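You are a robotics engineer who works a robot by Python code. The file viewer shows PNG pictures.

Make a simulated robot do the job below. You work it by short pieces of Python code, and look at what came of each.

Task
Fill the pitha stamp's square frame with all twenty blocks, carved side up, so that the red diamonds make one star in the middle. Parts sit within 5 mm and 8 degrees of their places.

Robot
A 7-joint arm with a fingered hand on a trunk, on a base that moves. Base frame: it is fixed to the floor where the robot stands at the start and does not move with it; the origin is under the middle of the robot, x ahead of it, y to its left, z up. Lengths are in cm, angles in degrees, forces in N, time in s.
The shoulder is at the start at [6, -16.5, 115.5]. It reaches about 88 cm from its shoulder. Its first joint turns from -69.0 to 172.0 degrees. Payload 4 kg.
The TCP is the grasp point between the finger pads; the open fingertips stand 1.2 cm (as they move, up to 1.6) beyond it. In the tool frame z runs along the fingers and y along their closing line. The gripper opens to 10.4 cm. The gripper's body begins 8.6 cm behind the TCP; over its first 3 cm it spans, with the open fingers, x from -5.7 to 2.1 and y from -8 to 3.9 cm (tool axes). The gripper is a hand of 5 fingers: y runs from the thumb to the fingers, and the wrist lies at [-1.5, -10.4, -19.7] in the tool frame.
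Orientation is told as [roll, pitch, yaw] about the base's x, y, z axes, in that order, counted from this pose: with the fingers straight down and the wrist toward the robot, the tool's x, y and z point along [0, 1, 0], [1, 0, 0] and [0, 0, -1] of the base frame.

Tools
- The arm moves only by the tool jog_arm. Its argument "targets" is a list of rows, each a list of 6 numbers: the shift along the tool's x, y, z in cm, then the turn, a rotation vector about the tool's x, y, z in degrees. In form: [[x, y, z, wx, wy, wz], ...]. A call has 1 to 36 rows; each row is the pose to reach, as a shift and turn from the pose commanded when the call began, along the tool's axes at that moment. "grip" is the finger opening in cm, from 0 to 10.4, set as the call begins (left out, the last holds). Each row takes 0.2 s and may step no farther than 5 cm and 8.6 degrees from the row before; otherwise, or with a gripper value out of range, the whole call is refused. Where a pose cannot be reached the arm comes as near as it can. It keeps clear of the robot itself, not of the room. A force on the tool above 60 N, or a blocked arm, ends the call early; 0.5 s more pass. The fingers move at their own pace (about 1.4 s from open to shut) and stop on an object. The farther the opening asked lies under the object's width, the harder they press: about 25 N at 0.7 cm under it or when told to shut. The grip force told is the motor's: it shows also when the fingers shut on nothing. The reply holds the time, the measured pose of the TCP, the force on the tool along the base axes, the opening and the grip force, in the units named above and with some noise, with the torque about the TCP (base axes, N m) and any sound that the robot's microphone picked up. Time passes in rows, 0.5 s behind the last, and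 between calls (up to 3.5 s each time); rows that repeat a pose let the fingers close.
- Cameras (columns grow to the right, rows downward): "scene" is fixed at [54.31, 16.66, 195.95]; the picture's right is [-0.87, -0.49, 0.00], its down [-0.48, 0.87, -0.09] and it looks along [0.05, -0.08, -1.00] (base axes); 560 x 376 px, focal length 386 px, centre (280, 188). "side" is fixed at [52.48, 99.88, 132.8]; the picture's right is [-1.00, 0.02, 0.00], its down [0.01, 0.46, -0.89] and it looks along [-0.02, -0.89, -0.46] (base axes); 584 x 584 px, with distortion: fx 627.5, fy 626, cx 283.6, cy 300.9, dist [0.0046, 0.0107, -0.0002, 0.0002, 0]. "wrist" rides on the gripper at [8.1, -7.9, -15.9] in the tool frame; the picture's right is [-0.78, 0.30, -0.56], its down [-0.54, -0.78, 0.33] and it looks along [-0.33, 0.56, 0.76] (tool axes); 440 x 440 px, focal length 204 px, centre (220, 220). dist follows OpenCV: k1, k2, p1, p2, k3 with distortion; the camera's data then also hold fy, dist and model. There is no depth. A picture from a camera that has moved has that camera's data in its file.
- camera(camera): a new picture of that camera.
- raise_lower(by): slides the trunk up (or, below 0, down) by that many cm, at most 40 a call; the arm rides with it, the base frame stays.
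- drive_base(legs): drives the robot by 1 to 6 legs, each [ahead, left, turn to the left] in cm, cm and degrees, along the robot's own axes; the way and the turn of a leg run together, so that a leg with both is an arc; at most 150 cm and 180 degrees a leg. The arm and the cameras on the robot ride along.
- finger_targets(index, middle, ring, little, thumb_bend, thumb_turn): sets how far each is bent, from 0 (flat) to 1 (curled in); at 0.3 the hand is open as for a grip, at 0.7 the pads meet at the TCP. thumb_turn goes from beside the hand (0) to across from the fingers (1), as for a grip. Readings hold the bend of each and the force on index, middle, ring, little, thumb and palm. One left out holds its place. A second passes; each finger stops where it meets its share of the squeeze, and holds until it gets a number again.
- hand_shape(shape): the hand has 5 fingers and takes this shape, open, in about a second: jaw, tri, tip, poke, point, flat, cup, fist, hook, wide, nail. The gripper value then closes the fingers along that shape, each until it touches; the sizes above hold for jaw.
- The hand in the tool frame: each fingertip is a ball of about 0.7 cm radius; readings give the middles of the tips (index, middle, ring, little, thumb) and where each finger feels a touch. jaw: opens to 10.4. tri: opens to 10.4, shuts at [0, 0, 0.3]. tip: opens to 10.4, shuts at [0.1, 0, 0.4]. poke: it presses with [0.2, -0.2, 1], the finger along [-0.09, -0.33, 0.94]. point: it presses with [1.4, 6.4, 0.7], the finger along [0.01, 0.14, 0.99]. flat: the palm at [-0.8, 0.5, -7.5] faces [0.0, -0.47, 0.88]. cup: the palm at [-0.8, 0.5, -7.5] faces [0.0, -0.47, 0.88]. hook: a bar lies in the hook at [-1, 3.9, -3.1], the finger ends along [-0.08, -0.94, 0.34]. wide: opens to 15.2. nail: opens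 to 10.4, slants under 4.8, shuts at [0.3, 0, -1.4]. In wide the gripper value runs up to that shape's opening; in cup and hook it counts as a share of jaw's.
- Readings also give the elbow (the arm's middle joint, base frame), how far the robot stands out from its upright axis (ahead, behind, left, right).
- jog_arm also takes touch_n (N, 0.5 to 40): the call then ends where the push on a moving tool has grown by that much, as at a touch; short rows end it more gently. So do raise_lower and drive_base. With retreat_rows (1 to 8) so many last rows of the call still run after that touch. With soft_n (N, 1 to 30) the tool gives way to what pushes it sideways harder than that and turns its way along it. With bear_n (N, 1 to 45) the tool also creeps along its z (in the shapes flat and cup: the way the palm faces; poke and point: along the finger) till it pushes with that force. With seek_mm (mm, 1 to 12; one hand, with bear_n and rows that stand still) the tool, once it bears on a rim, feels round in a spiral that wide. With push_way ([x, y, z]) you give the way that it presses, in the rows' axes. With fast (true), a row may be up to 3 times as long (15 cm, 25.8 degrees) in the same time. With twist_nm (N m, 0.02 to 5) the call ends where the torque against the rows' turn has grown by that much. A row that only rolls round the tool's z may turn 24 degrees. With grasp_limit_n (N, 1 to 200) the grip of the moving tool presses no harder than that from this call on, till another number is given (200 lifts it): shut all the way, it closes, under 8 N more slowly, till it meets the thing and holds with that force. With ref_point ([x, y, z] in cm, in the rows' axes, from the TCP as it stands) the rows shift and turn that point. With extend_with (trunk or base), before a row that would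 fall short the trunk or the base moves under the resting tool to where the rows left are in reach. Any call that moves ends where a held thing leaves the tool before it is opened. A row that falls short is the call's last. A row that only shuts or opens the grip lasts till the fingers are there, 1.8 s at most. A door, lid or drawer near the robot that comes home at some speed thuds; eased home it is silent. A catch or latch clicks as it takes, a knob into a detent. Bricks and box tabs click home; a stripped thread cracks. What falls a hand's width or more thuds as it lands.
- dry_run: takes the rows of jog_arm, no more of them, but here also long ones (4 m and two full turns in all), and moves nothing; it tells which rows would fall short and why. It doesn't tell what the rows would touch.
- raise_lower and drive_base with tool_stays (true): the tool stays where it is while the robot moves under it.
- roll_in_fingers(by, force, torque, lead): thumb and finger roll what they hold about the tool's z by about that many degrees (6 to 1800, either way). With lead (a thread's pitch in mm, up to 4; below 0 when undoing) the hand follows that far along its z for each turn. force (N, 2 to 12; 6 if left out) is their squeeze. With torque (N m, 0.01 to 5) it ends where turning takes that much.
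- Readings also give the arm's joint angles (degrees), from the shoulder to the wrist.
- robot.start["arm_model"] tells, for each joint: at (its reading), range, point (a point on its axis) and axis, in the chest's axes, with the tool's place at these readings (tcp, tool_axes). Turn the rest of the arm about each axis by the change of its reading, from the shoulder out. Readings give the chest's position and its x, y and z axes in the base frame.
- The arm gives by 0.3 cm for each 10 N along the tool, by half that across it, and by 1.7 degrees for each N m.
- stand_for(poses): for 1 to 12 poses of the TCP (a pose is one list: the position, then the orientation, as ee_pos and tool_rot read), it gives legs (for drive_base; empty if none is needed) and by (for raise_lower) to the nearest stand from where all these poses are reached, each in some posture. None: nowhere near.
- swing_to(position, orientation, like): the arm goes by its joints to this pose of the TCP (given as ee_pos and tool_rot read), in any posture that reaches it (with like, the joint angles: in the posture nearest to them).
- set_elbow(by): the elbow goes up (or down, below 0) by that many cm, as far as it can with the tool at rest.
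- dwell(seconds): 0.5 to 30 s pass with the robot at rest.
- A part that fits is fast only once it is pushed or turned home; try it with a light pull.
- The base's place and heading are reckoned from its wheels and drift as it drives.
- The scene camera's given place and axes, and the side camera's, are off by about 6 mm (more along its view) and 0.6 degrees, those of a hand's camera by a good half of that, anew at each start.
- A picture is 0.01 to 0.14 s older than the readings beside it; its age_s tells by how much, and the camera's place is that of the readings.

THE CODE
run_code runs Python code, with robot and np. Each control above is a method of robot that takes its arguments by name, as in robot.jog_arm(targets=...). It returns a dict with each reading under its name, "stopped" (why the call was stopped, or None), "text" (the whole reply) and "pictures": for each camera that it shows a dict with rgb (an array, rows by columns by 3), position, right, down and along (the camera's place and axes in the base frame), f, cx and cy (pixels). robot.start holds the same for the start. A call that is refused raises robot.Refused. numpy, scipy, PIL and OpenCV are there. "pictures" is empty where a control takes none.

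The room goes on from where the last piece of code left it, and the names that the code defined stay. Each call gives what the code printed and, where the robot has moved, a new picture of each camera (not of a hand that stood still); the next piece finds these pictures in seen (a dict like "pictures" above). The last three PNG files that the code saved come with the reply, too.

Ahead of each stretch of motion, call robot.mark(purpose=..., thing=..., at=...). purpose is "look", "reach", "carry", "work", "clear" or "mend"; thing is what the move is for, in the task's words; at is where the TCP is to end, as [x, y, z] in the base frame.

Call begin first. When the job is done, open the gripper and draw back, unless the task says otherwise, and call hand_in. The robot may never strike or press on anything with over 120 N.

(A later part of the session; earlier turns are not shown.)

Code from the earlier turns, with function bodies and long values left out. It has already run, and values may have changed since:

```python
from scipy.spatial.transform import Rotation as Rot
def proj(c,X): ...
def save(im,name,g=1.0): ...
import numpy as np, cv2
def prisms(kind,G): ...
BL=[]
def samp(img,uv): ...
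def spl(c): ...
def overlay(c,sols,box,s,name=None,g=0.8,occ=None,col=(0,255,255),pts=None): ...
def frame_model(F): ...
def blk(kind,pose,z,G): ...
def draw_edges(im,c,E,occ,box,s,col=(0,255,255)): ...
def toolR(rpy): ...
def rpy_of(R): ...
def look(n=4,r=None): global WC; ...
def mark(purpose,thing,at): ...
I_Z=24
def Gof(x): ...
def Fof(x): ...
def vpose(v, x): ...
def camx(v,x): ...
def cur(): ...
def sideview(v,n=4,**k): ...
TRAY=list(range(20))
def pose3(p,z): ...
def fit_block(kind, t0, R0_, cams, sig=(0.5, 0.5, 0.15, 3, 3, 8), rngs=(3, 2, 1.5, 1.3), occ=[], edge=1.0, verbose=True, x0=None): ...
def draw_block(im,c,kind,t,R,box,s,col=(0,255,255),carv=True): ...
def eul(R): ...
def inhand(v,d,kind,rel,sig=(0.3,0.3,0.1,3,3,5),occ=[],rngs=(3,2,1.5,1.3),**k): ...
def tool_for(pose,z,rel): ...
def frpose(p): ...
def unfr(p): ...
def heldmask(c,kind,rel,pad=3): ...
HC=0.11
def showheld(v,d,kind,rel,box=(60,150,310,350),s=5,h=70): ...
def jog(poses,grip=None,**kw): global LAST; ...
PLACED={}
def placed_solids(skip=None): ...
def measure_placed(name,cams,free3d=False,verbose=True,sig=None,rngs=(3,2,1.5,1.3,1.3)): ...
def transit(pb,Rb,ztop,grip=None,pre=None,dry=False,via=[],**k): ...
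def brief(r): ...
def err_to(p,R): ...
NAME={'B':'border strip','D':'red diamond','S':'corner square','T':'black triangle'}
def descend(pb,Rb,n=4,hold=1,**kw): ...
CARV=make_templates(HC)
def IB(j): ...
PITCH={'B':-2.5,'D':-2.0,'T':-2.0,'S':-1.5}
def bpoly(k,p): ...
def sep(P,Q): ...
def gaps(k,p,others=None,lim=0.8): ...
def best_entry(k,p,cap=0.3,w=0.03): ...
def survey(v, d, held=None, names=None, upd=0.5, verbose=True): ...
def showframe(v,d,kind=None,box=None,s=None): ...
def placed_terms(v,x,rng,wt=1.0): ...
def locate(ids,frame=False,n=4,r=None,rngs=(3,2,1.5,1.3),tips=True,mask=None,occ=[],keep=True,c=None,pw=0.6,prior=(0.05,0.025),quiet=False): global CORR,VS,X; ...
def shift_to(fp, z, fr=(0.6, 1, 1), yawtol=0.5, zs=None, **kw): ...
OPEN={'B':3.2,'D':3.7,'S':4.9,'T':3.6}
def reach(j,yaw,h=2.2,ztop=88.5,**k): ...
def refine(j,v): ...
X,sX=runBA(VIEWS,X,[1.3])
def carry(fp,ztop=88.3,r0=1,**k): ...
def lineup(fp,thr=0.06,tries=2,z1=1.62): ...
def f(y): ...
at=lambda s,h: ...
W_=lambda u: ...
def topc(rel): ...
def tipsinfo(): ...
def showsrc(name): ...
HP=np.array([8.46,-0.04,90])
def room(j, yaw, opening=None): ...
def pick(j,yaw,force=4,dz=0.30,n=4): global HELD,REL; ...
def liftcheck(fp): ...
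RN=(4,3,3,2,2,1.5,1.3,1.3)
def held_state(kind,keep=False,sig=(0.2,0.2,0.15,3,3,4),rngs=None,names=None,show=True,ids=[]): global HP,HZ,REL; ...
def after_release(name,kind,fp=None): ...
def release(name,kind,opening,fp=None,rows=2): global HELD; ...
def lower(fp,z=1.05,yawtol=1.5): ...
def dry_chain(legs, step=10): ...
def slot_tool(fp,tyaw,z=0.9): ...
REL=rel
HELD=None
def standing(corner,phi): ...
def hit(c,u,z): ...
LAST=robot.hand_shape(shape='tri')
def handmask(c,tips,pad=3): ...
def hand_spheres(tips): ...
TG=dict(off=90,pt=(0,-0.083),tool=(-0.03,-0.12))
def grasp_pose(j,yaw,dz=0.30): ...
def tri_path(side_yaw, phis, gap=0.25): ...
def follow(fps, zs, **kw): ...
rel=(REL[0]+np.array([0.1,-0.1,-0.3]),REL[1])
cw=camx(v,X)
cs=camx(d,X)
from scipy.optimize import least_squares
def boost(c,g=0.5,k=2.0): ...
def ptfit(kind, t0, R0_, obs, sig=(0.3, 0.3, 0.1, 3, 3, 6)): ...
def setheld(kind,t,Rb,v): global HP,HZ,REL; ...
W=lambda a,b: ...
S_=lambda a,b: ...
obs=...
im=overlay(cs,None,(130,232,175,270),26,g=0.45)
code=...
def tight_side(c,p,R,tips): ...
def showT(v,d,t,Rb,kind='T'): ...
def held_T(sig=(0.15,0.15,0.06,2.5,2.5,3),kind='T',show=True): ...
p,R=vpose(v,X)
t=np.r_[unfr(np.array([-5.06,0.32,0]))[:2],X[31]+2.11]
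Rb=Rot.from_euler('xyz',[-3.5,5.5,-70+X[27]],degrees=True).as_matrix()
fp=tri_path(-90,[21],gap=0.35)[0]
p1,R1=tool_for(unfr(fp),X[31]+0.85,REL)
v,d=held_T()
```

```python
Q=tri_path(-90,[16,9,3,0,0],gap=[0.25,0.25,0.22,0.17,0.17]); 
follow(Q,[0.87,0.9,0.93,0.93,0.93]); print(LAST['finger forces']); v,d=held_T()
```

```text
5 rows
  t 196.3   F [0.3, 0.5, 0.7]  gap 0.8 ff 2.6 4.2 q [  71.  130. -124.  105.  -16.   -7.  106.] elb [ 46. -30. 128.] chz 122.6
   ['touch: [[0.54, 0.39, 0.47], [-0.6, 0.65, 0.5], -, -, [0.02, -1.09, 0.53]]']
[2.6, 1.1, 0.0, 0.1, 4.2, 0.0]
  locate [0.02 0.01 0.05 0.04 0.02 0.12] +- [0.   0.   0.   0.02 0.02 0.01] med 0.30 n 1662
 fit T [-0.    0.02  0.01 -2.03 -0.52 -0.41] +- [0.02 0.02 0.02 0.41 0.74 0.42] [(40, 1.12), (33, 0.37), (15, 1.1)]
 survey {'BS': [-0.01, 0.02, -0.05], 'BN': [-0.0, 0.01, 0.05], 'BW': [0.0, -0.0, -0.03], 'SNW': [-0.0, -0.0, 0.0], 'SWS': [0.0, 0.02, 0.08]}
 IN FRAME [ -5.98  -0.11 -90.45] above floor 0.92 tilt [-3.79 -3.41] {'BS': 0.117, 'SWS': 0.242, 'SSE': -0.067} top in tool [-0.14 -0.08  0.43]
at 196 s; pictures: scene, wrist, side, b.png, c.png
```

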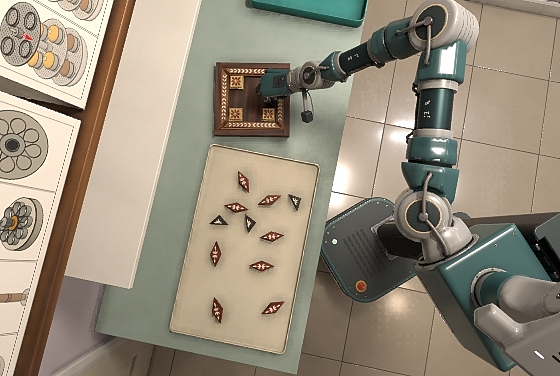

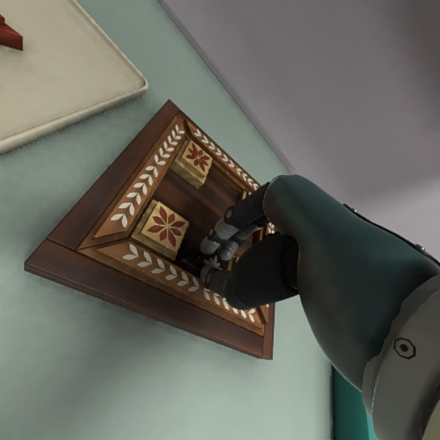

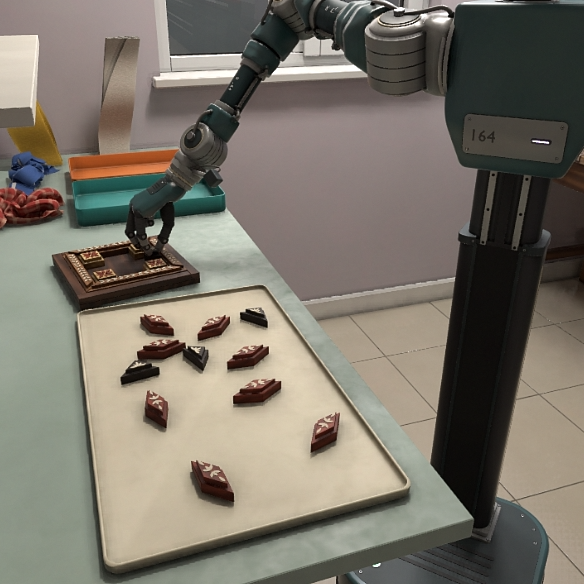

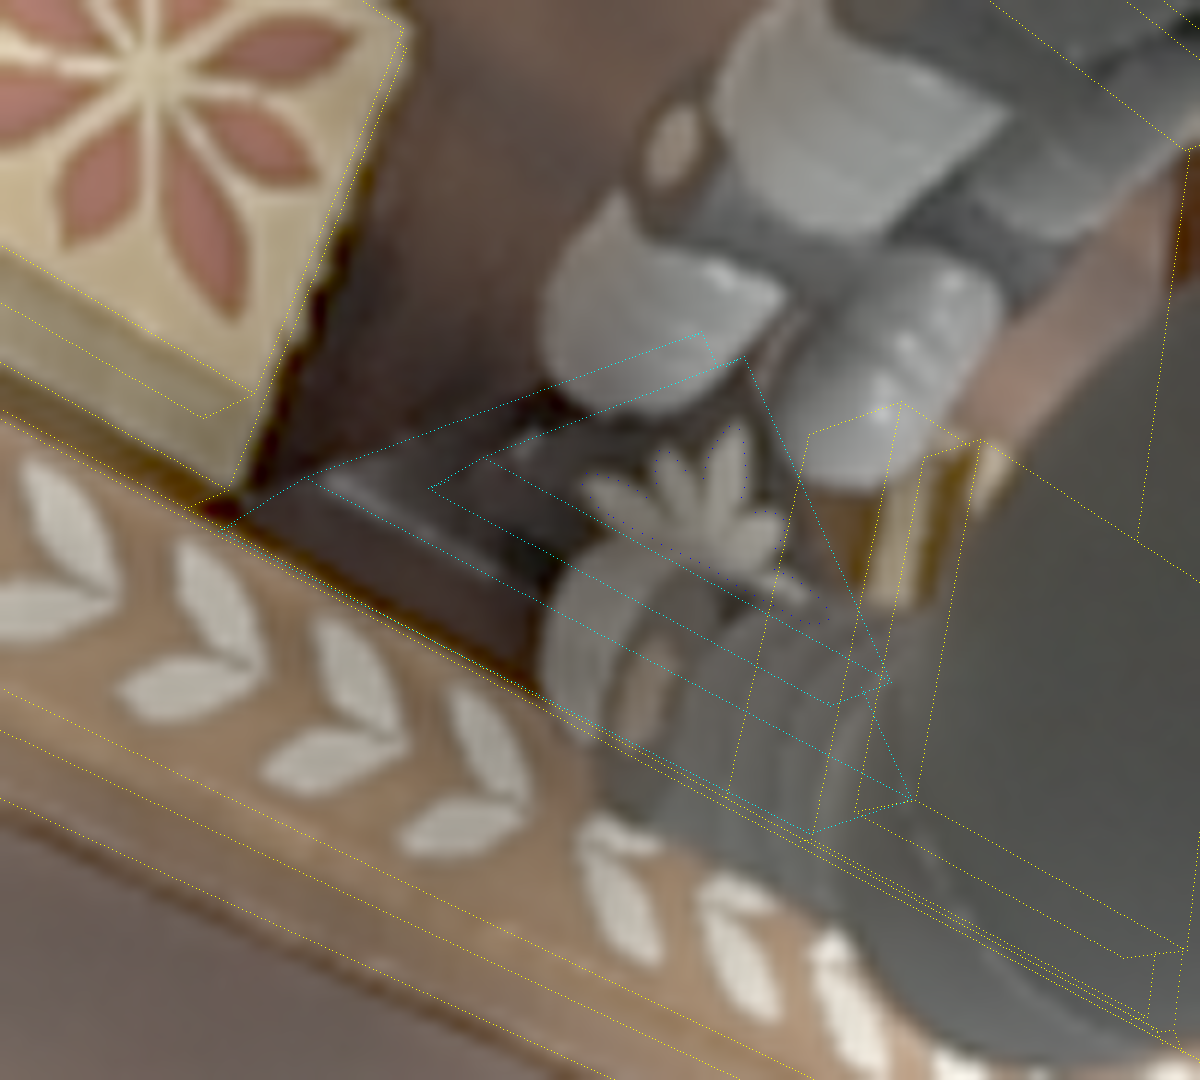

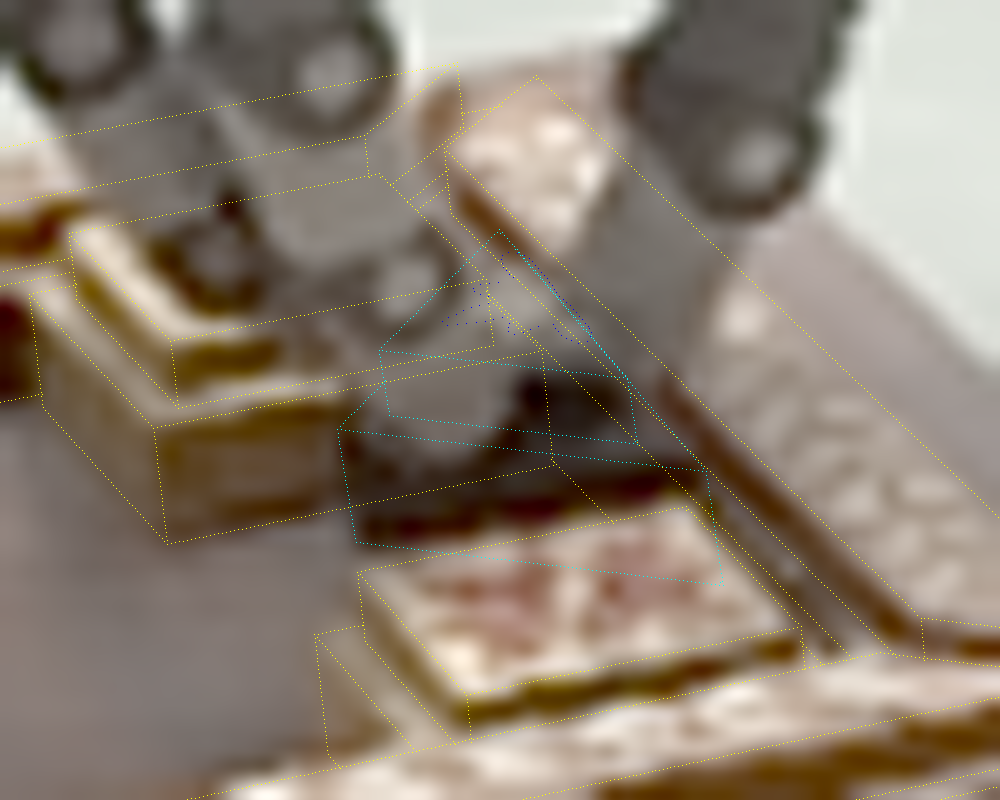

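```python
v,d=release('TS','T',2.1); print(LAST['finger forces']); t,Rb=pose3(unfr(PLACED['TS'][1]),X[31]); showT(v,d,t,Rb)
```

```text
2 rows
  t 198.0   F [5.0, 1.3, 3.1] [2.26, 0.7, 1.35] gap 2.36 ff 0.1 5.8 q [  71.  130. -124.  105.  -16.   -7.  106.] elb [ 46. -30. 128.] chz 122.6
   ['touch: [-, -, -, -, [0.38, -2.22, 1.13]]']
  locate [-0.01 -0.06  0.01  0.05  0.    0.04] +- [0.   0.   0.   0.02 0.02 0.01] med 0.27 n 1618
 fit T [-0.09 -0.04  0.16 -0.57 -0.    2.45] +- [0.04 0.03 0.04 1.32 1.25 0.91] [(31, 0.37), (16, 0.63)]
 PLACED TS [ -6.15  -0.15 -89.28] free fit: z 0.16 tilt [-0.57  0.01] {'BS': -0.063, 'SWS': 0.445, 'SSE': -0.073}
 survey {'BS': [-0.01, 0.02, 0.06], 'BN': [-0.01, 0.0, 0.02], 'BW': [0.0, -0.0, -0.01], 'SNW': [0.0, 0.0, -0.12], 'SWS': [0.01, 0.01, 0.08]}
[0.1, 0.1, 0.0, 0.1, 5.8, 0.0]
at 198 s; pictures: scene, wrist, side, b.png, c.png
```

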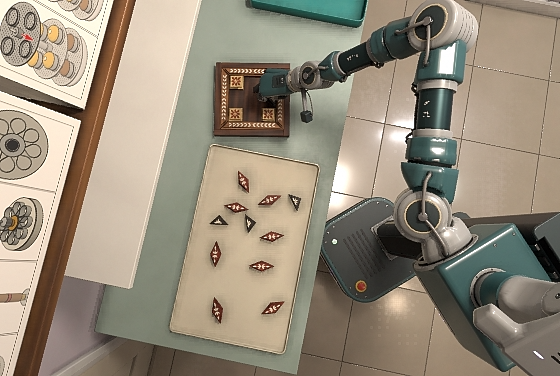

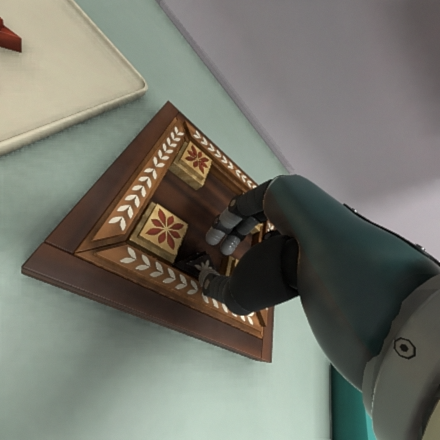

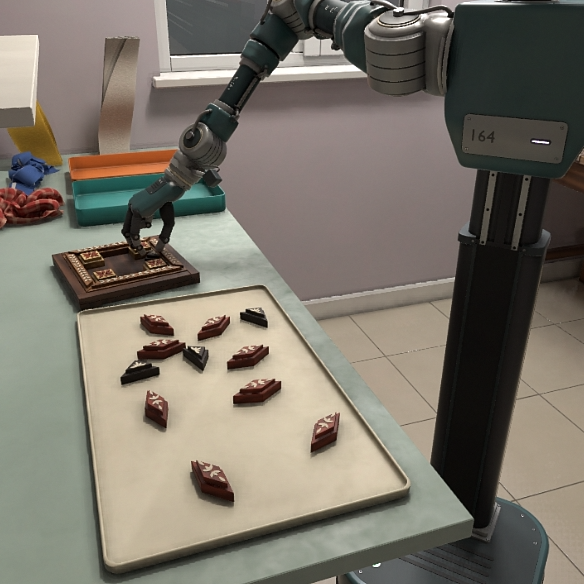

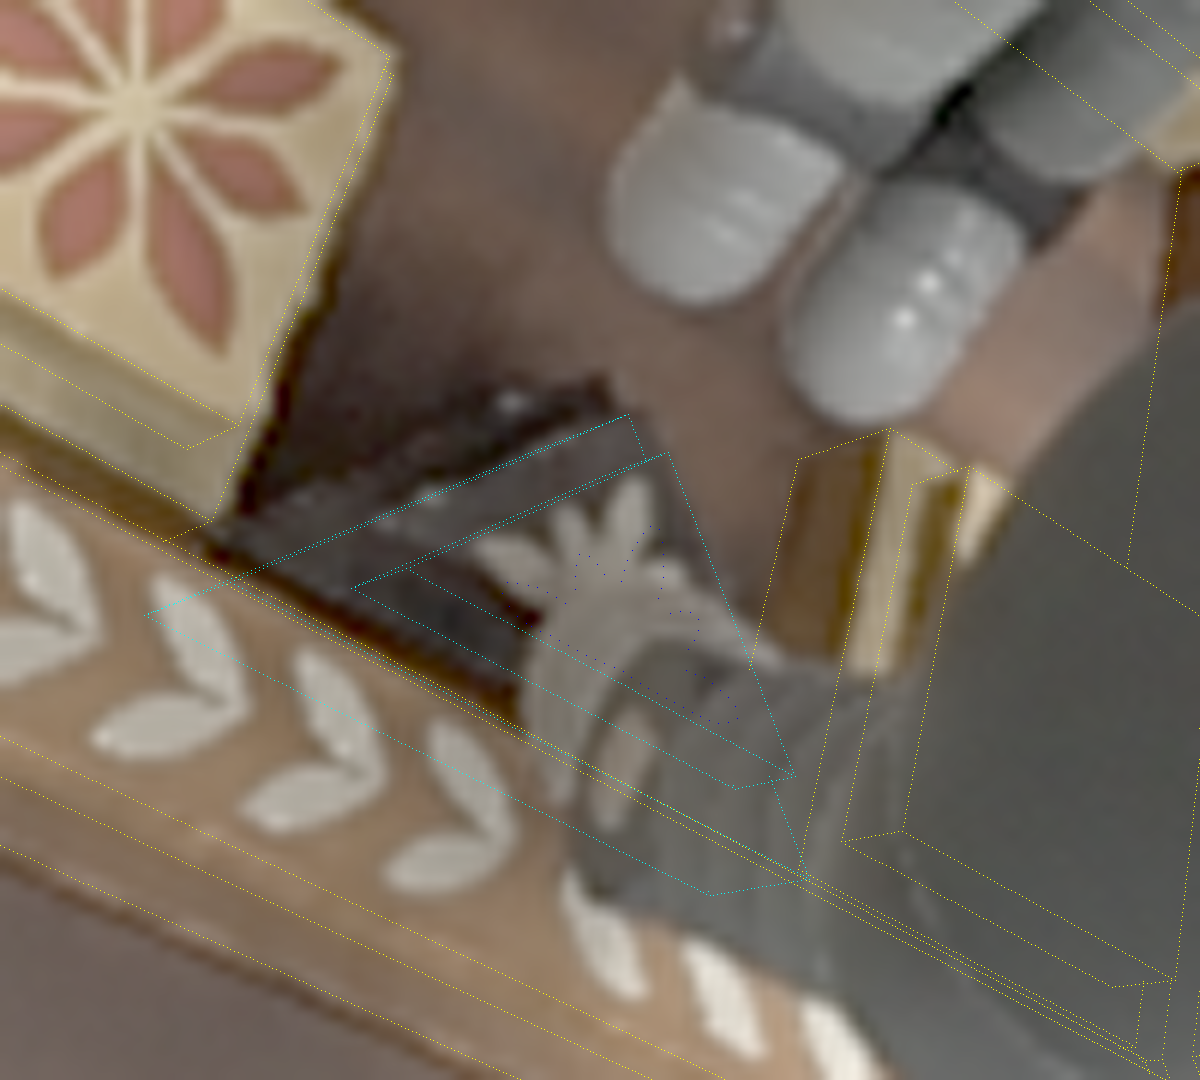

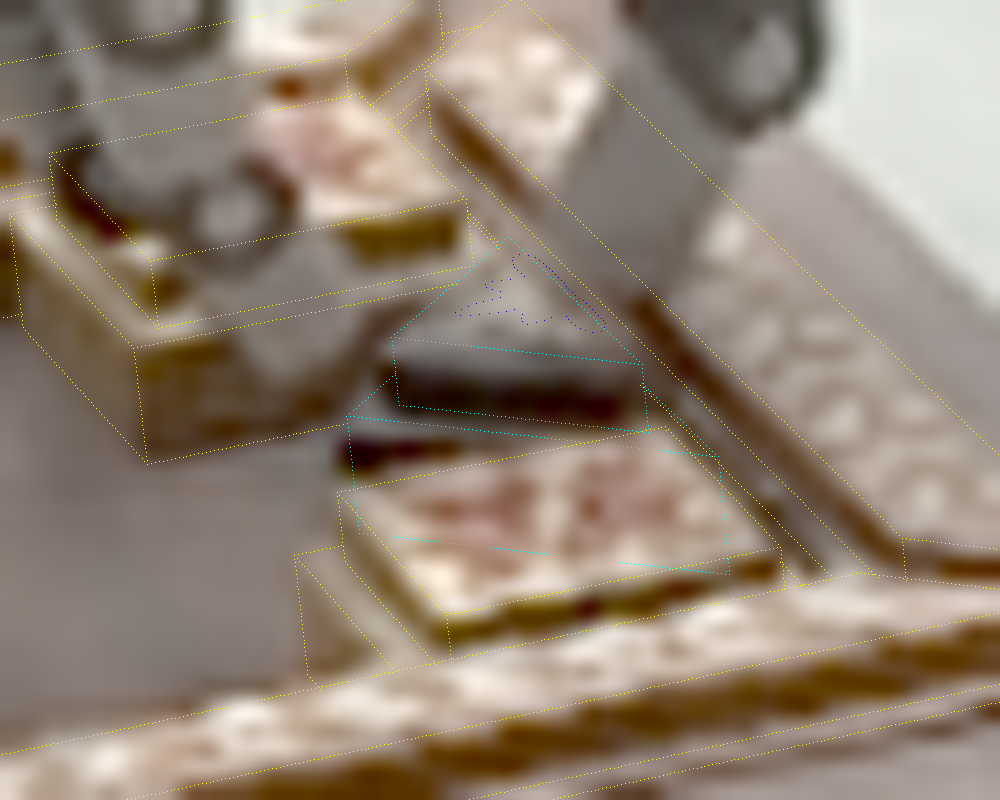

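```python
code='''
def refit_placed(name,v,d,starts,show=True):
    kind,q0=PLACED[name]; p,R=vpose(v,X); c=v['c']; cw,cs=camx(v,X),camx(d,X); best=None
    cams=[(boost(cw),handmask(c,c['tips'],1),1),(boost(cs),tight_side(cs,p,R,c['tips']),1.5)] if kind=='T' else [(cw,handmask(c,c['tips'],1),1),(cs,tight_side(cs,p,R,c['tips']),1.5)]
    for s in starts:
        PLACED[name][1]=np.array(s,float); q=measure_placed(name,cams,verbose=False,rngs=(3,2,1.5,1.3,1.3))[0]
        t,Rb=pose3(unfr(q),X[31]); P,N=CARV[kind]; sc=0
        for cc,m,_ in cams[:1]:
            ui=proj(cc,np.c_[P-0.07*N,np.full(len(P),X[23]+HC)]@Rb.T+t); uo=proj(cc,np.c_[P+0.07*N,np.full(len(P),X[23]+HC)]@Rb.T+t)
            ok=~m[np.clip(ui[:,1].astype(int),0,439),np.clip(ui[:,0].astype(int),0,439)]
            if ok.sum()>4: sc=(samp(spl(cc),ui)-samp(spl(cc),uo))[ok,1].mean()*(-1 if kind=='S' else 1)
        print('  start',s,'->',q,'score %.1f'%sc)
        if best is None or sc>best[0]: best=(sc,q)
    PLACED[name][1]=best[1]; print(' PLACED',name,best[1],gaps(kind,best[1],{n:PLACED[n] for n in PLACED if n!=name}))
    if show: showT(v,d,*pose3(unfr(best[1]),X[31]),kind)
'''
open('lib44.py','w').write(code); exec(code)
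refit_placed('TS',v,d,[(-5.8,0,-90),(-5.9,-0.05,-90),(-5.7,0.05,-88)])
```

```text
start (-5.8, 0, -90) -> [ -5.87   0.17 -88.53] score 95.2
  start (-5.9, -0.05, -90) -> [ -5.87   0.17 -88.59] score 97.8
  start (-5.7, 0.05, -88) -> [ -5.87   0.17 -88.52] score 95.3
 PLACED TS [ -5.87   0.17 -88.59] {'BS': 0.185, 'SWS': 0.066, 'SSE': 0.173}
at 198 s; pictures: b.png, c.png
```

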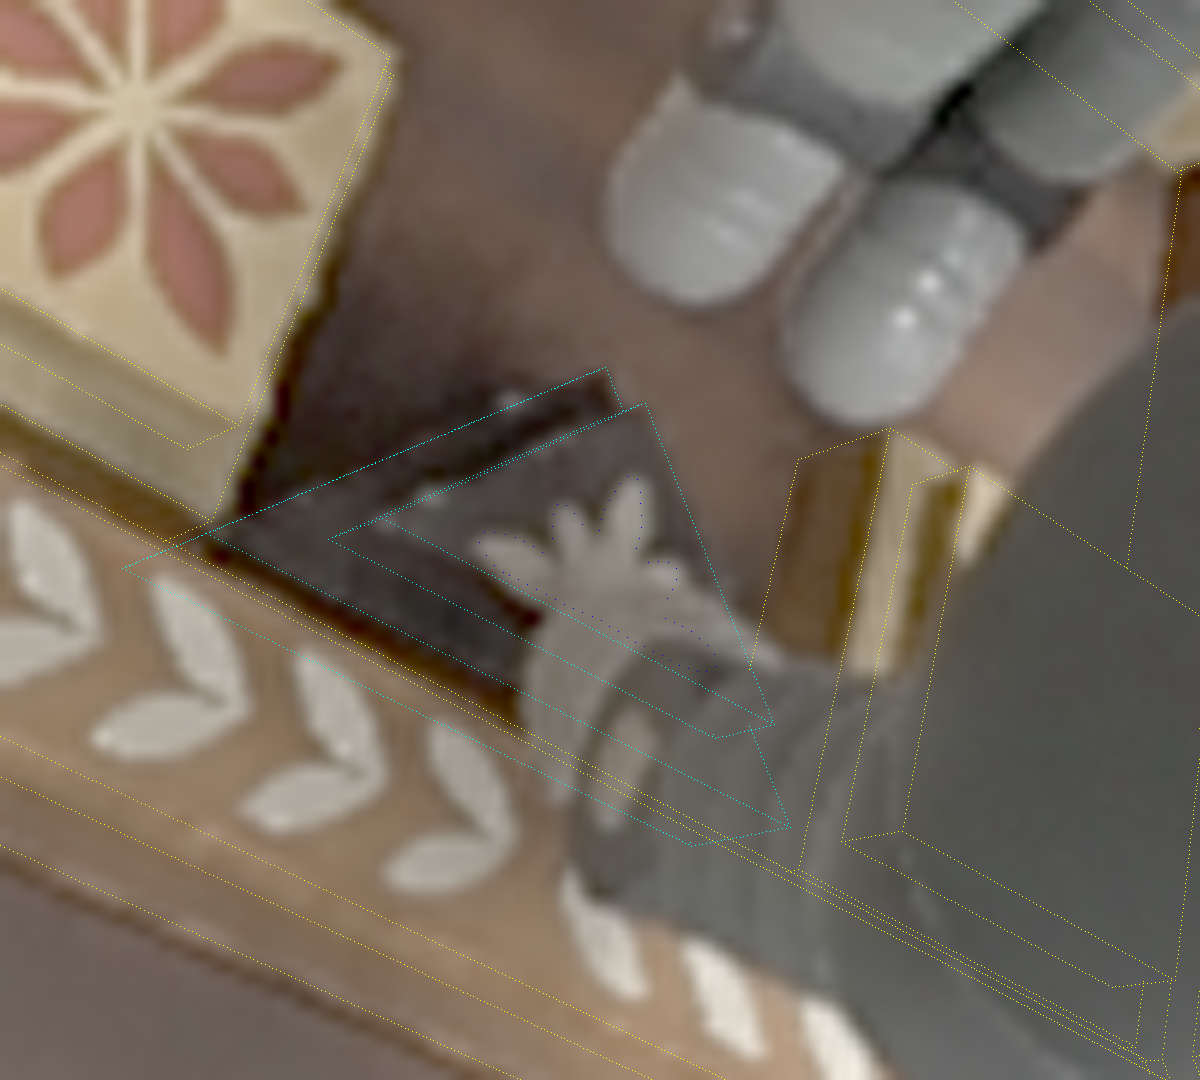

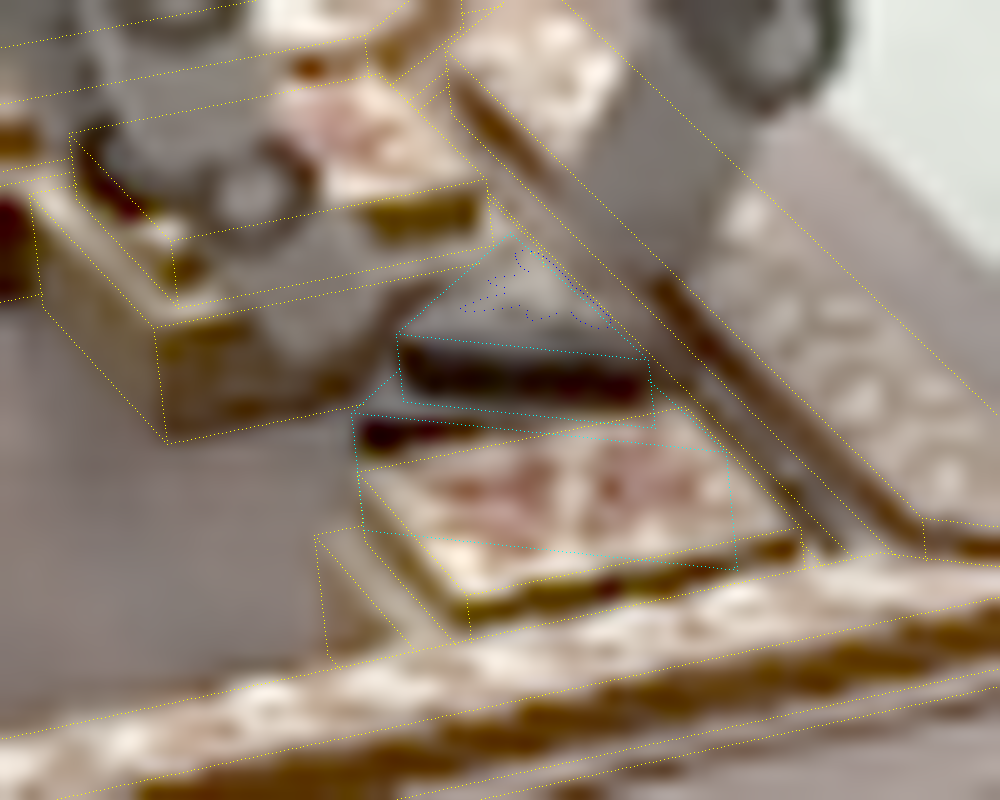

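```python
U=np.array([0,0,3.6]); p0,Ra=cur(); up0=(p0+[0,0,2.2],Ra)
def gp(j,off,near):
    TG['off']=off; return grasp_pose(j,near)
def tslot(n,ty): return slot_tool({'N':[5.9,0,0],'W':[0,5.9,0],'E':[0,-5.9,0]}[n],ty)
def leg(g,s): return [(g[0]+U,g[1]),g,(g[0]+U,g[1]),(s[0]+U*0.6,s[1]),s,(s[0]+U*0.6,s[1])]
print('12 thumb->TN',dry_chain([up0]+leg(gp(12,-90,56),tslot('N',0)),14))
print('21 thumb->TN',dry_chain([up0]+leg(gp(21,-90,38),tslot('N',0)),14))
print('21 thumb->TE',dry_chain([up0]+leg(gp(21,-90,38),tslot('E',-90)),14))
print('12 thumb->TE',dry_chain([up0]+leg(gp(12,-90,56),tslot('E',-90)),14))
print('24 nest->TW',dry_chain([up0]+leg(gp(24,90,-64),tslot('W',-90)),14))
print('24 thumb->TW',dry_chain([up0]+leg(gp(24,-90,116),tslot('W',90)),14))
print('21 nest->TN',dry_chain([up0]+leg(gp(21,90,-142),tslot('N',-180)),14))
s=tslot('N',-180); print('TN nest',dry_chain([up0,(s[0]+U*0.6,toolR([0,0,-62])),(s[0]+U*0.6,s[1]),s]))
s=tslot('E',90); print('TE nest',dry_chain([up0,(s[0]+U*0.6,s[1]),s]))
TG['off']=90
```

```text
12 thumb->TN (11, 'every row is in reach')
21 thumb->TN (11, 'every row is in reach')
21 thumb->TE (12, 'every row is in reach')
12 thumb->TE (12, 'every row is in reach')
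24 nest->TW (12, 'every row is in reach')
24 thumb->TW (11, 'every row is in reach')
21 nest->TN (14, 'would fall short: row 5, 6, 7, 8, 9, 10, 11, 12 (row 5: joint 7 at its end (1 is at the shoulder); short by 1.2 cm and 5.0 degrees; another posture of the arm reaches the last pose; with extend_with the robot looks for a place from which the rows are in reach)')
TN nest (8, 'every row is in reach')
TE nest (6, 'would fall short: row 6 (row 6: joint 1, 3 at its end (1 is at the shoulder); short by 2.1 cm and 0.0 degrees; the last pose is in reach with the trunk moved by -5.0 cm; with extend_with the robot looks for a place from which the rows are in reach)')
at 198 s; pictures: scene, wrist, side
```

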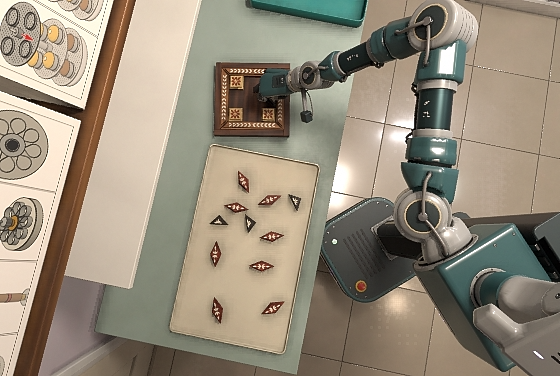

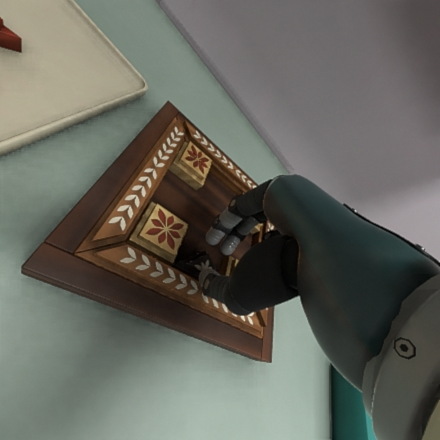

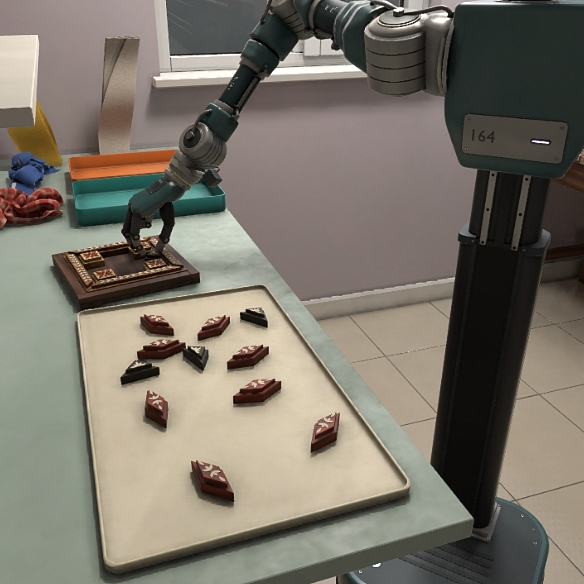

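```python
code='''
def reach(j,yaw,h=2.2,ztop=87.3,grip=None,**k):
    pg,Rg=grasp_pose(j,yaw); ph=pg+[0,0,h]; kind=BL[j][0]; mark('reach',NAME[kind],pg)
    transit(ph,Rg,ztop,grip=grip,**k)
    v=locate(TRAY,frame=len(TRAY)<8,occ=placed_solids(),rngs=RN); err_to(ph,Rg); return v
def pick(j,yaw,force=4,dz=0.24,n=4,tol=0.05):
    global REL,HELD
    k=BL[j][0]; pg,Rg=grasp_pose(j,yaw,dz)
    descend(pg,Rg,n=n,**({'grip':OPEN[k]} if abs(LAST['finger_gap']-OPEN[k])>0.5 else {})); v=locate(TRAY,n=3,frame=len(TRAY)<8,occ=placed_solids(),rngs=RN); e=err_to(pg,Rg); p0,Ra=cur()
    print('  open tips',[LAST['fingertips'][i] for i in (0,1,4)])
    if np.abs(e).max()>0.45: raise RuntimeError('off target')
    r=jog([(pg,Ra)]*7 if np.abs(e).max()>tol else [(p0,Ra)]*2,grip=0,grasp_limit_n=force)
    if min(r['finger forces'][0]+r['finger forces'][1],r['finger forces'][4])<1.0: r=jog([cur()]*2,grip=0,grasp_limit_n=force)
    TRAY.remove(j); HELD=j
    c=look(3,LAST); t,Rb=pose3(X[IB(j)],X[I_Z]); rel=(Rg.T@(t-pg),Rg.T@Rb)
    v=locate(TRAY,c=c,mask=heldmask(c,k,rel,6),tips=False,keep=False,frame=len(TRAY)<8,occ=placed_solids(),rngs=RN); d=sideview(v,2); err_to(pg,Rg)
    p,R=vpose(v,X); rel=(R.T@(t-p),R.T@Rb)
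    REL=inhand(dict(v,mask=handmask(c,c['tips'],2)),d,k,rel,sig=(0.3,0.3,0.03,1.5,1.5,6),rngs=(5,4,3,2,1.5,1.3))
    showheld(v,d,k,REL,box=(160,215,280,315),s=9,h=40)
    print(LAST['finger forces'],LAST['grip_force'],[LAST['fingertips'][i] for i in (0,1,4)])
    return v,d
'''
open('lib45.py','w').write(code); exec(code)
TG.update(off=-90,pt=(0,0.155),tool=(0,0.0)); OPEN['T']=3.2; PITCH['T']=-1.5
p0,Ra=cur(); v=reach(12,56,pre=Ra@[0,0.15,-0.5]); refine(12,v)
```

```text
12 rows
  t 201.2   F [-0.4, -0.5, 0.3]  gap 2.14 ff 0.0 0.0 q [  57.  113. -123.  143.  -21.  -36.   99.] elb [ 55. -24. 128.] chz 122.38
  locate [ 0.05 -0.03  0.02 -0.01  0.08 -0.03] +- [0.01 0.01 0.01 0.02 0.02 0.01] med 0.58 n 581
  error in tool axes [ 0.3  -0.01  0.37] [0.41 0.09 0.16]
  refine 12 [ 0.01 -0.01  0.11]
at 201 s; pictures: scene, wrist, side
```

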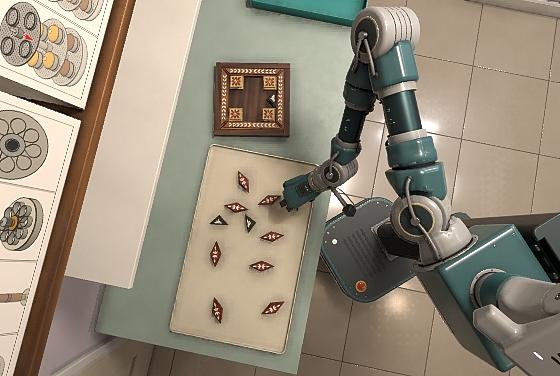

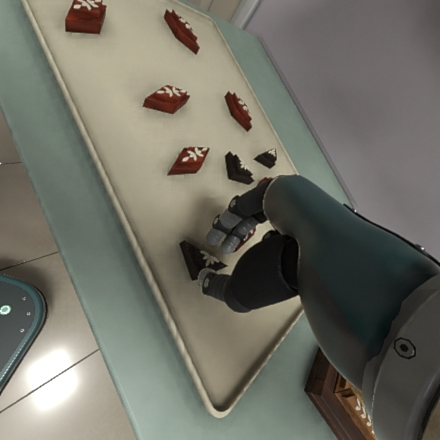

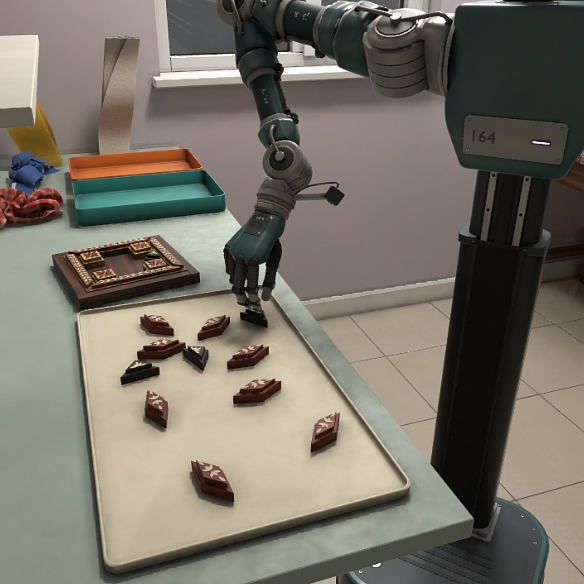

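```python
v,d=pick(12,56,force=3.5,dz=0.26)
```

```text
5 rows
  t 202.5   F [-0.3, 0.3, -0.2]  gap 3.07 ff 0.0 0.1 q [  59.  110. -127.  140.  -26.  -36.  102.] elb [ 56. -24. 126.] chz 122.39
  locate [ 0.03  0.03  0.14 -0.02  0.09  0.05] +- [0.01 0.   0.01 0.02 0.02 0.01] med 0.56 n 552
  error in tool axes [-0.1  -0.09 -0.23] [-0.04 -0.07  0.27]
  open tips [[0.89, 2.31, 0.41], [-0.93, 2.31, 0.4], [-0.03, -2.33, 0.29]]
7 rows
  t 204.0   F [-0.6, 0.6, 3.8] [0.23, -0.01, 2.63] gap 1.9 ff 1.7 4.5 q [  60.  110. -128.  140.  -26.  -37.  103.] elb [ 56. -24. 126.] chz 122.39
   ['touch: [[0.88, 1.09, 0.6], [-0.77, 1.25, 0.81], -, -, [-0.01, -1.22, 0.73]]']
  locate [-0.01 -0.    0.02 -0.02  0.11  0.  ] +- [0.01 0.01 0.01 0.02 0.02 0.02] med 0.68 n 472
  error in tool axes [-0.01  0.04 -0.03] [-0.07 -0.08  0.24]
 fit T [ 0.02 -0.12 -0.    0.16 -0.12  1.08] +- [0.01 0.01 0.01 0.49 0.36 0.26] [(53, 0.32), (26, 0.41), (22, 0.43)]
 block at [54.97  6.43 80.63] [  0.16  -0.12 146.67]  top centre in tool [0.03 0.24 0.3 ]
[1.7, 2.1, 0.1, 0.0, 4.5, 0.0] 3.5 [[0.96, 1.64, 0.45], [-0.96, 1.72, 0.45], [-0.04, -1.67, 0.34]]
at 204 s; pictures: scene, wrist, side, b.png, c.png
```

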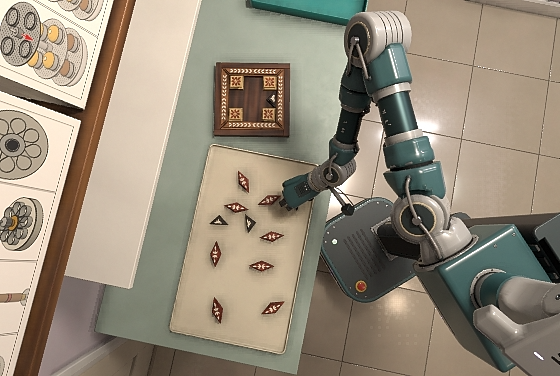

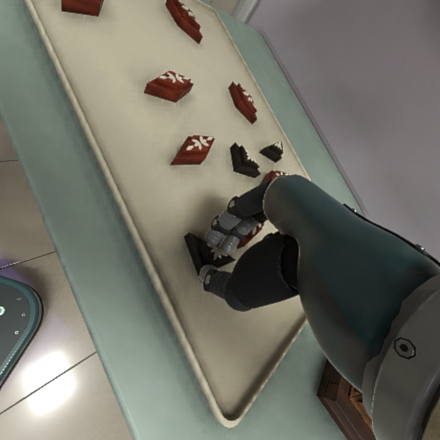

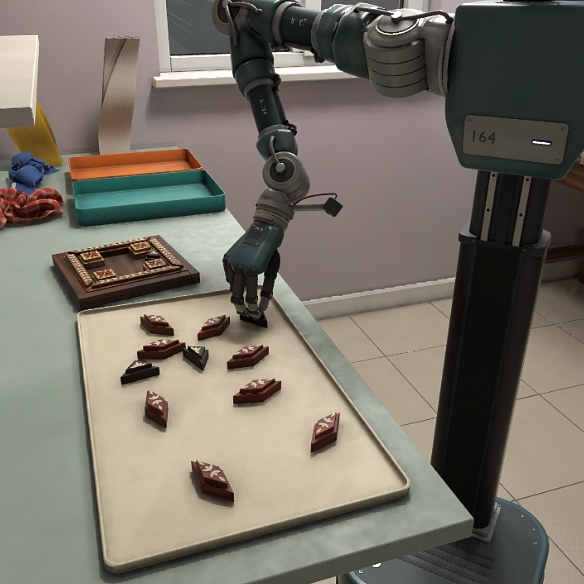

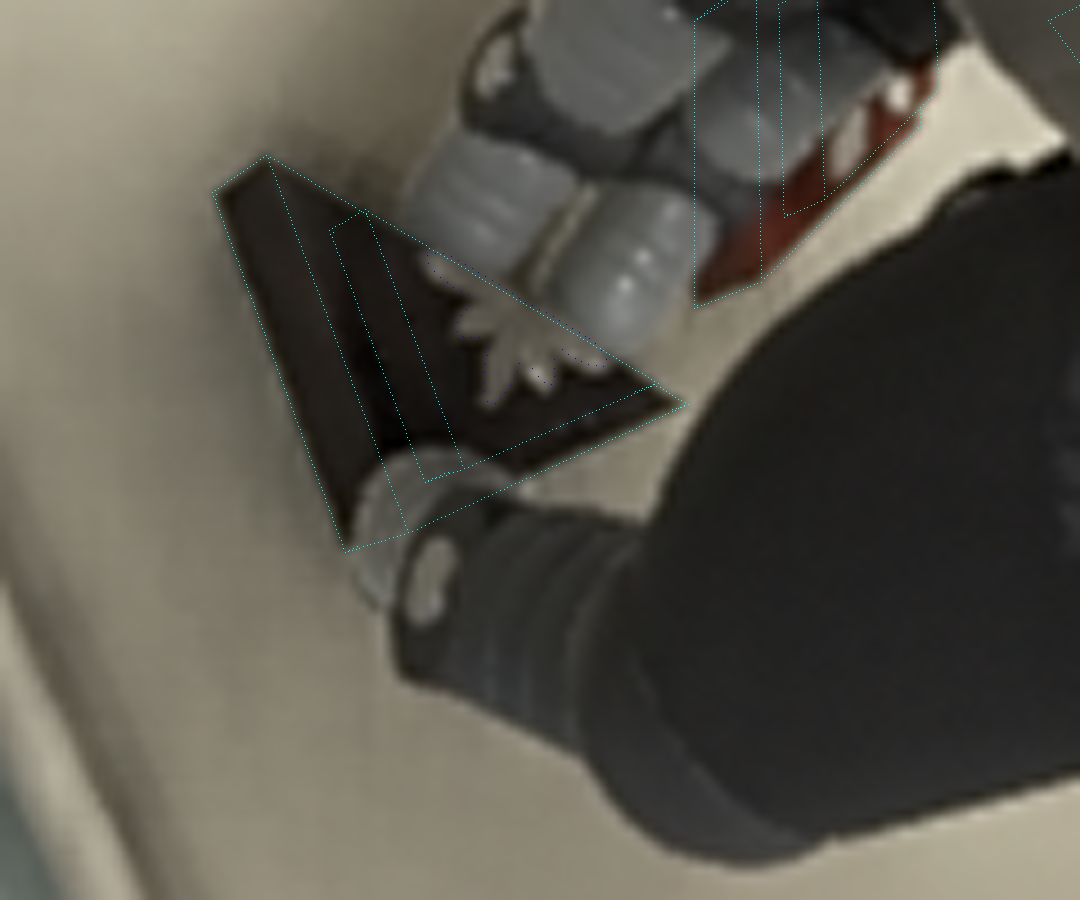

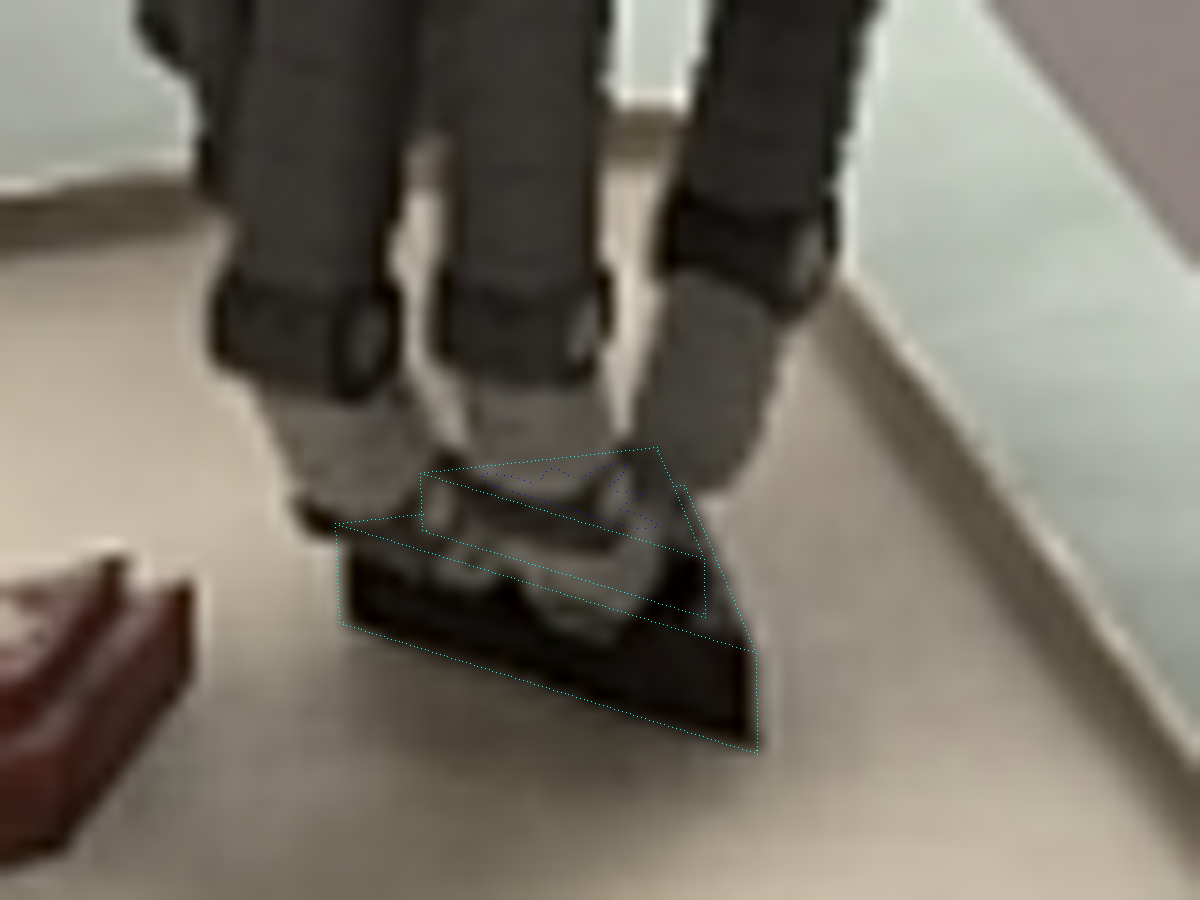

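```python
fp=tri_path(90,[0],gap=0.28)[0]; print(fp,gaps('T',fp))
ok=liftcheck(fp); print(LAST['finger forces'],LAST['grip_force'],[LAST['fingertips'][i] for i in (0,1,4)])
```

```text
[ 5.84 -0.04 90.  ] {'BN': 0.286, 'SNW': 0.285, 'SEN': 0.25}
3 rows
  t 205.0   F [0.5, -0.3, 0.0]  gap 1.88 ff 1.4 3.0 q [  58.  112. -124.  142.  -23.  -36.  100.] elb [ 55. -24. 127.] chz 122.38
   ['touch: [[0.88, 1.05, 0.47], [-0.78, 1.3, 0.7], -, -, [-0.04, -1.1, 0.52]]']
  locate [-0.08  0.18 -0.02 -0.01  0.07  0.04] +- [0.01 0.01 0.01 0.02 0.02 0.02] med 0.58 n 496
 fit T [-0.02  0.03 -0.04 -1.16 -0.64  0.49] +- [0.01 0.01 0.01 0.5  0.38 0.27] [(47, 0.26), (24, 0.29), (21, 0.16)]
 block at [55.07  6.5  81.93] [ -0.93  -0.8  147.14]  top centre in tool [0.01 0.21 0.34]
 lift: slid 0.04 turned [-1.15  0.68 -0.47] OK
[1.4, 1.4, 0.0, 0.0, 3.0, 0.1] 3.2 [[0.96, 1.64, 0.45], [-0.96, 1.72, 0.45], [-0.04, -1.67, 0.34]]
at 205 s; pictures: scene, wrist, side, b.png, c.png
```

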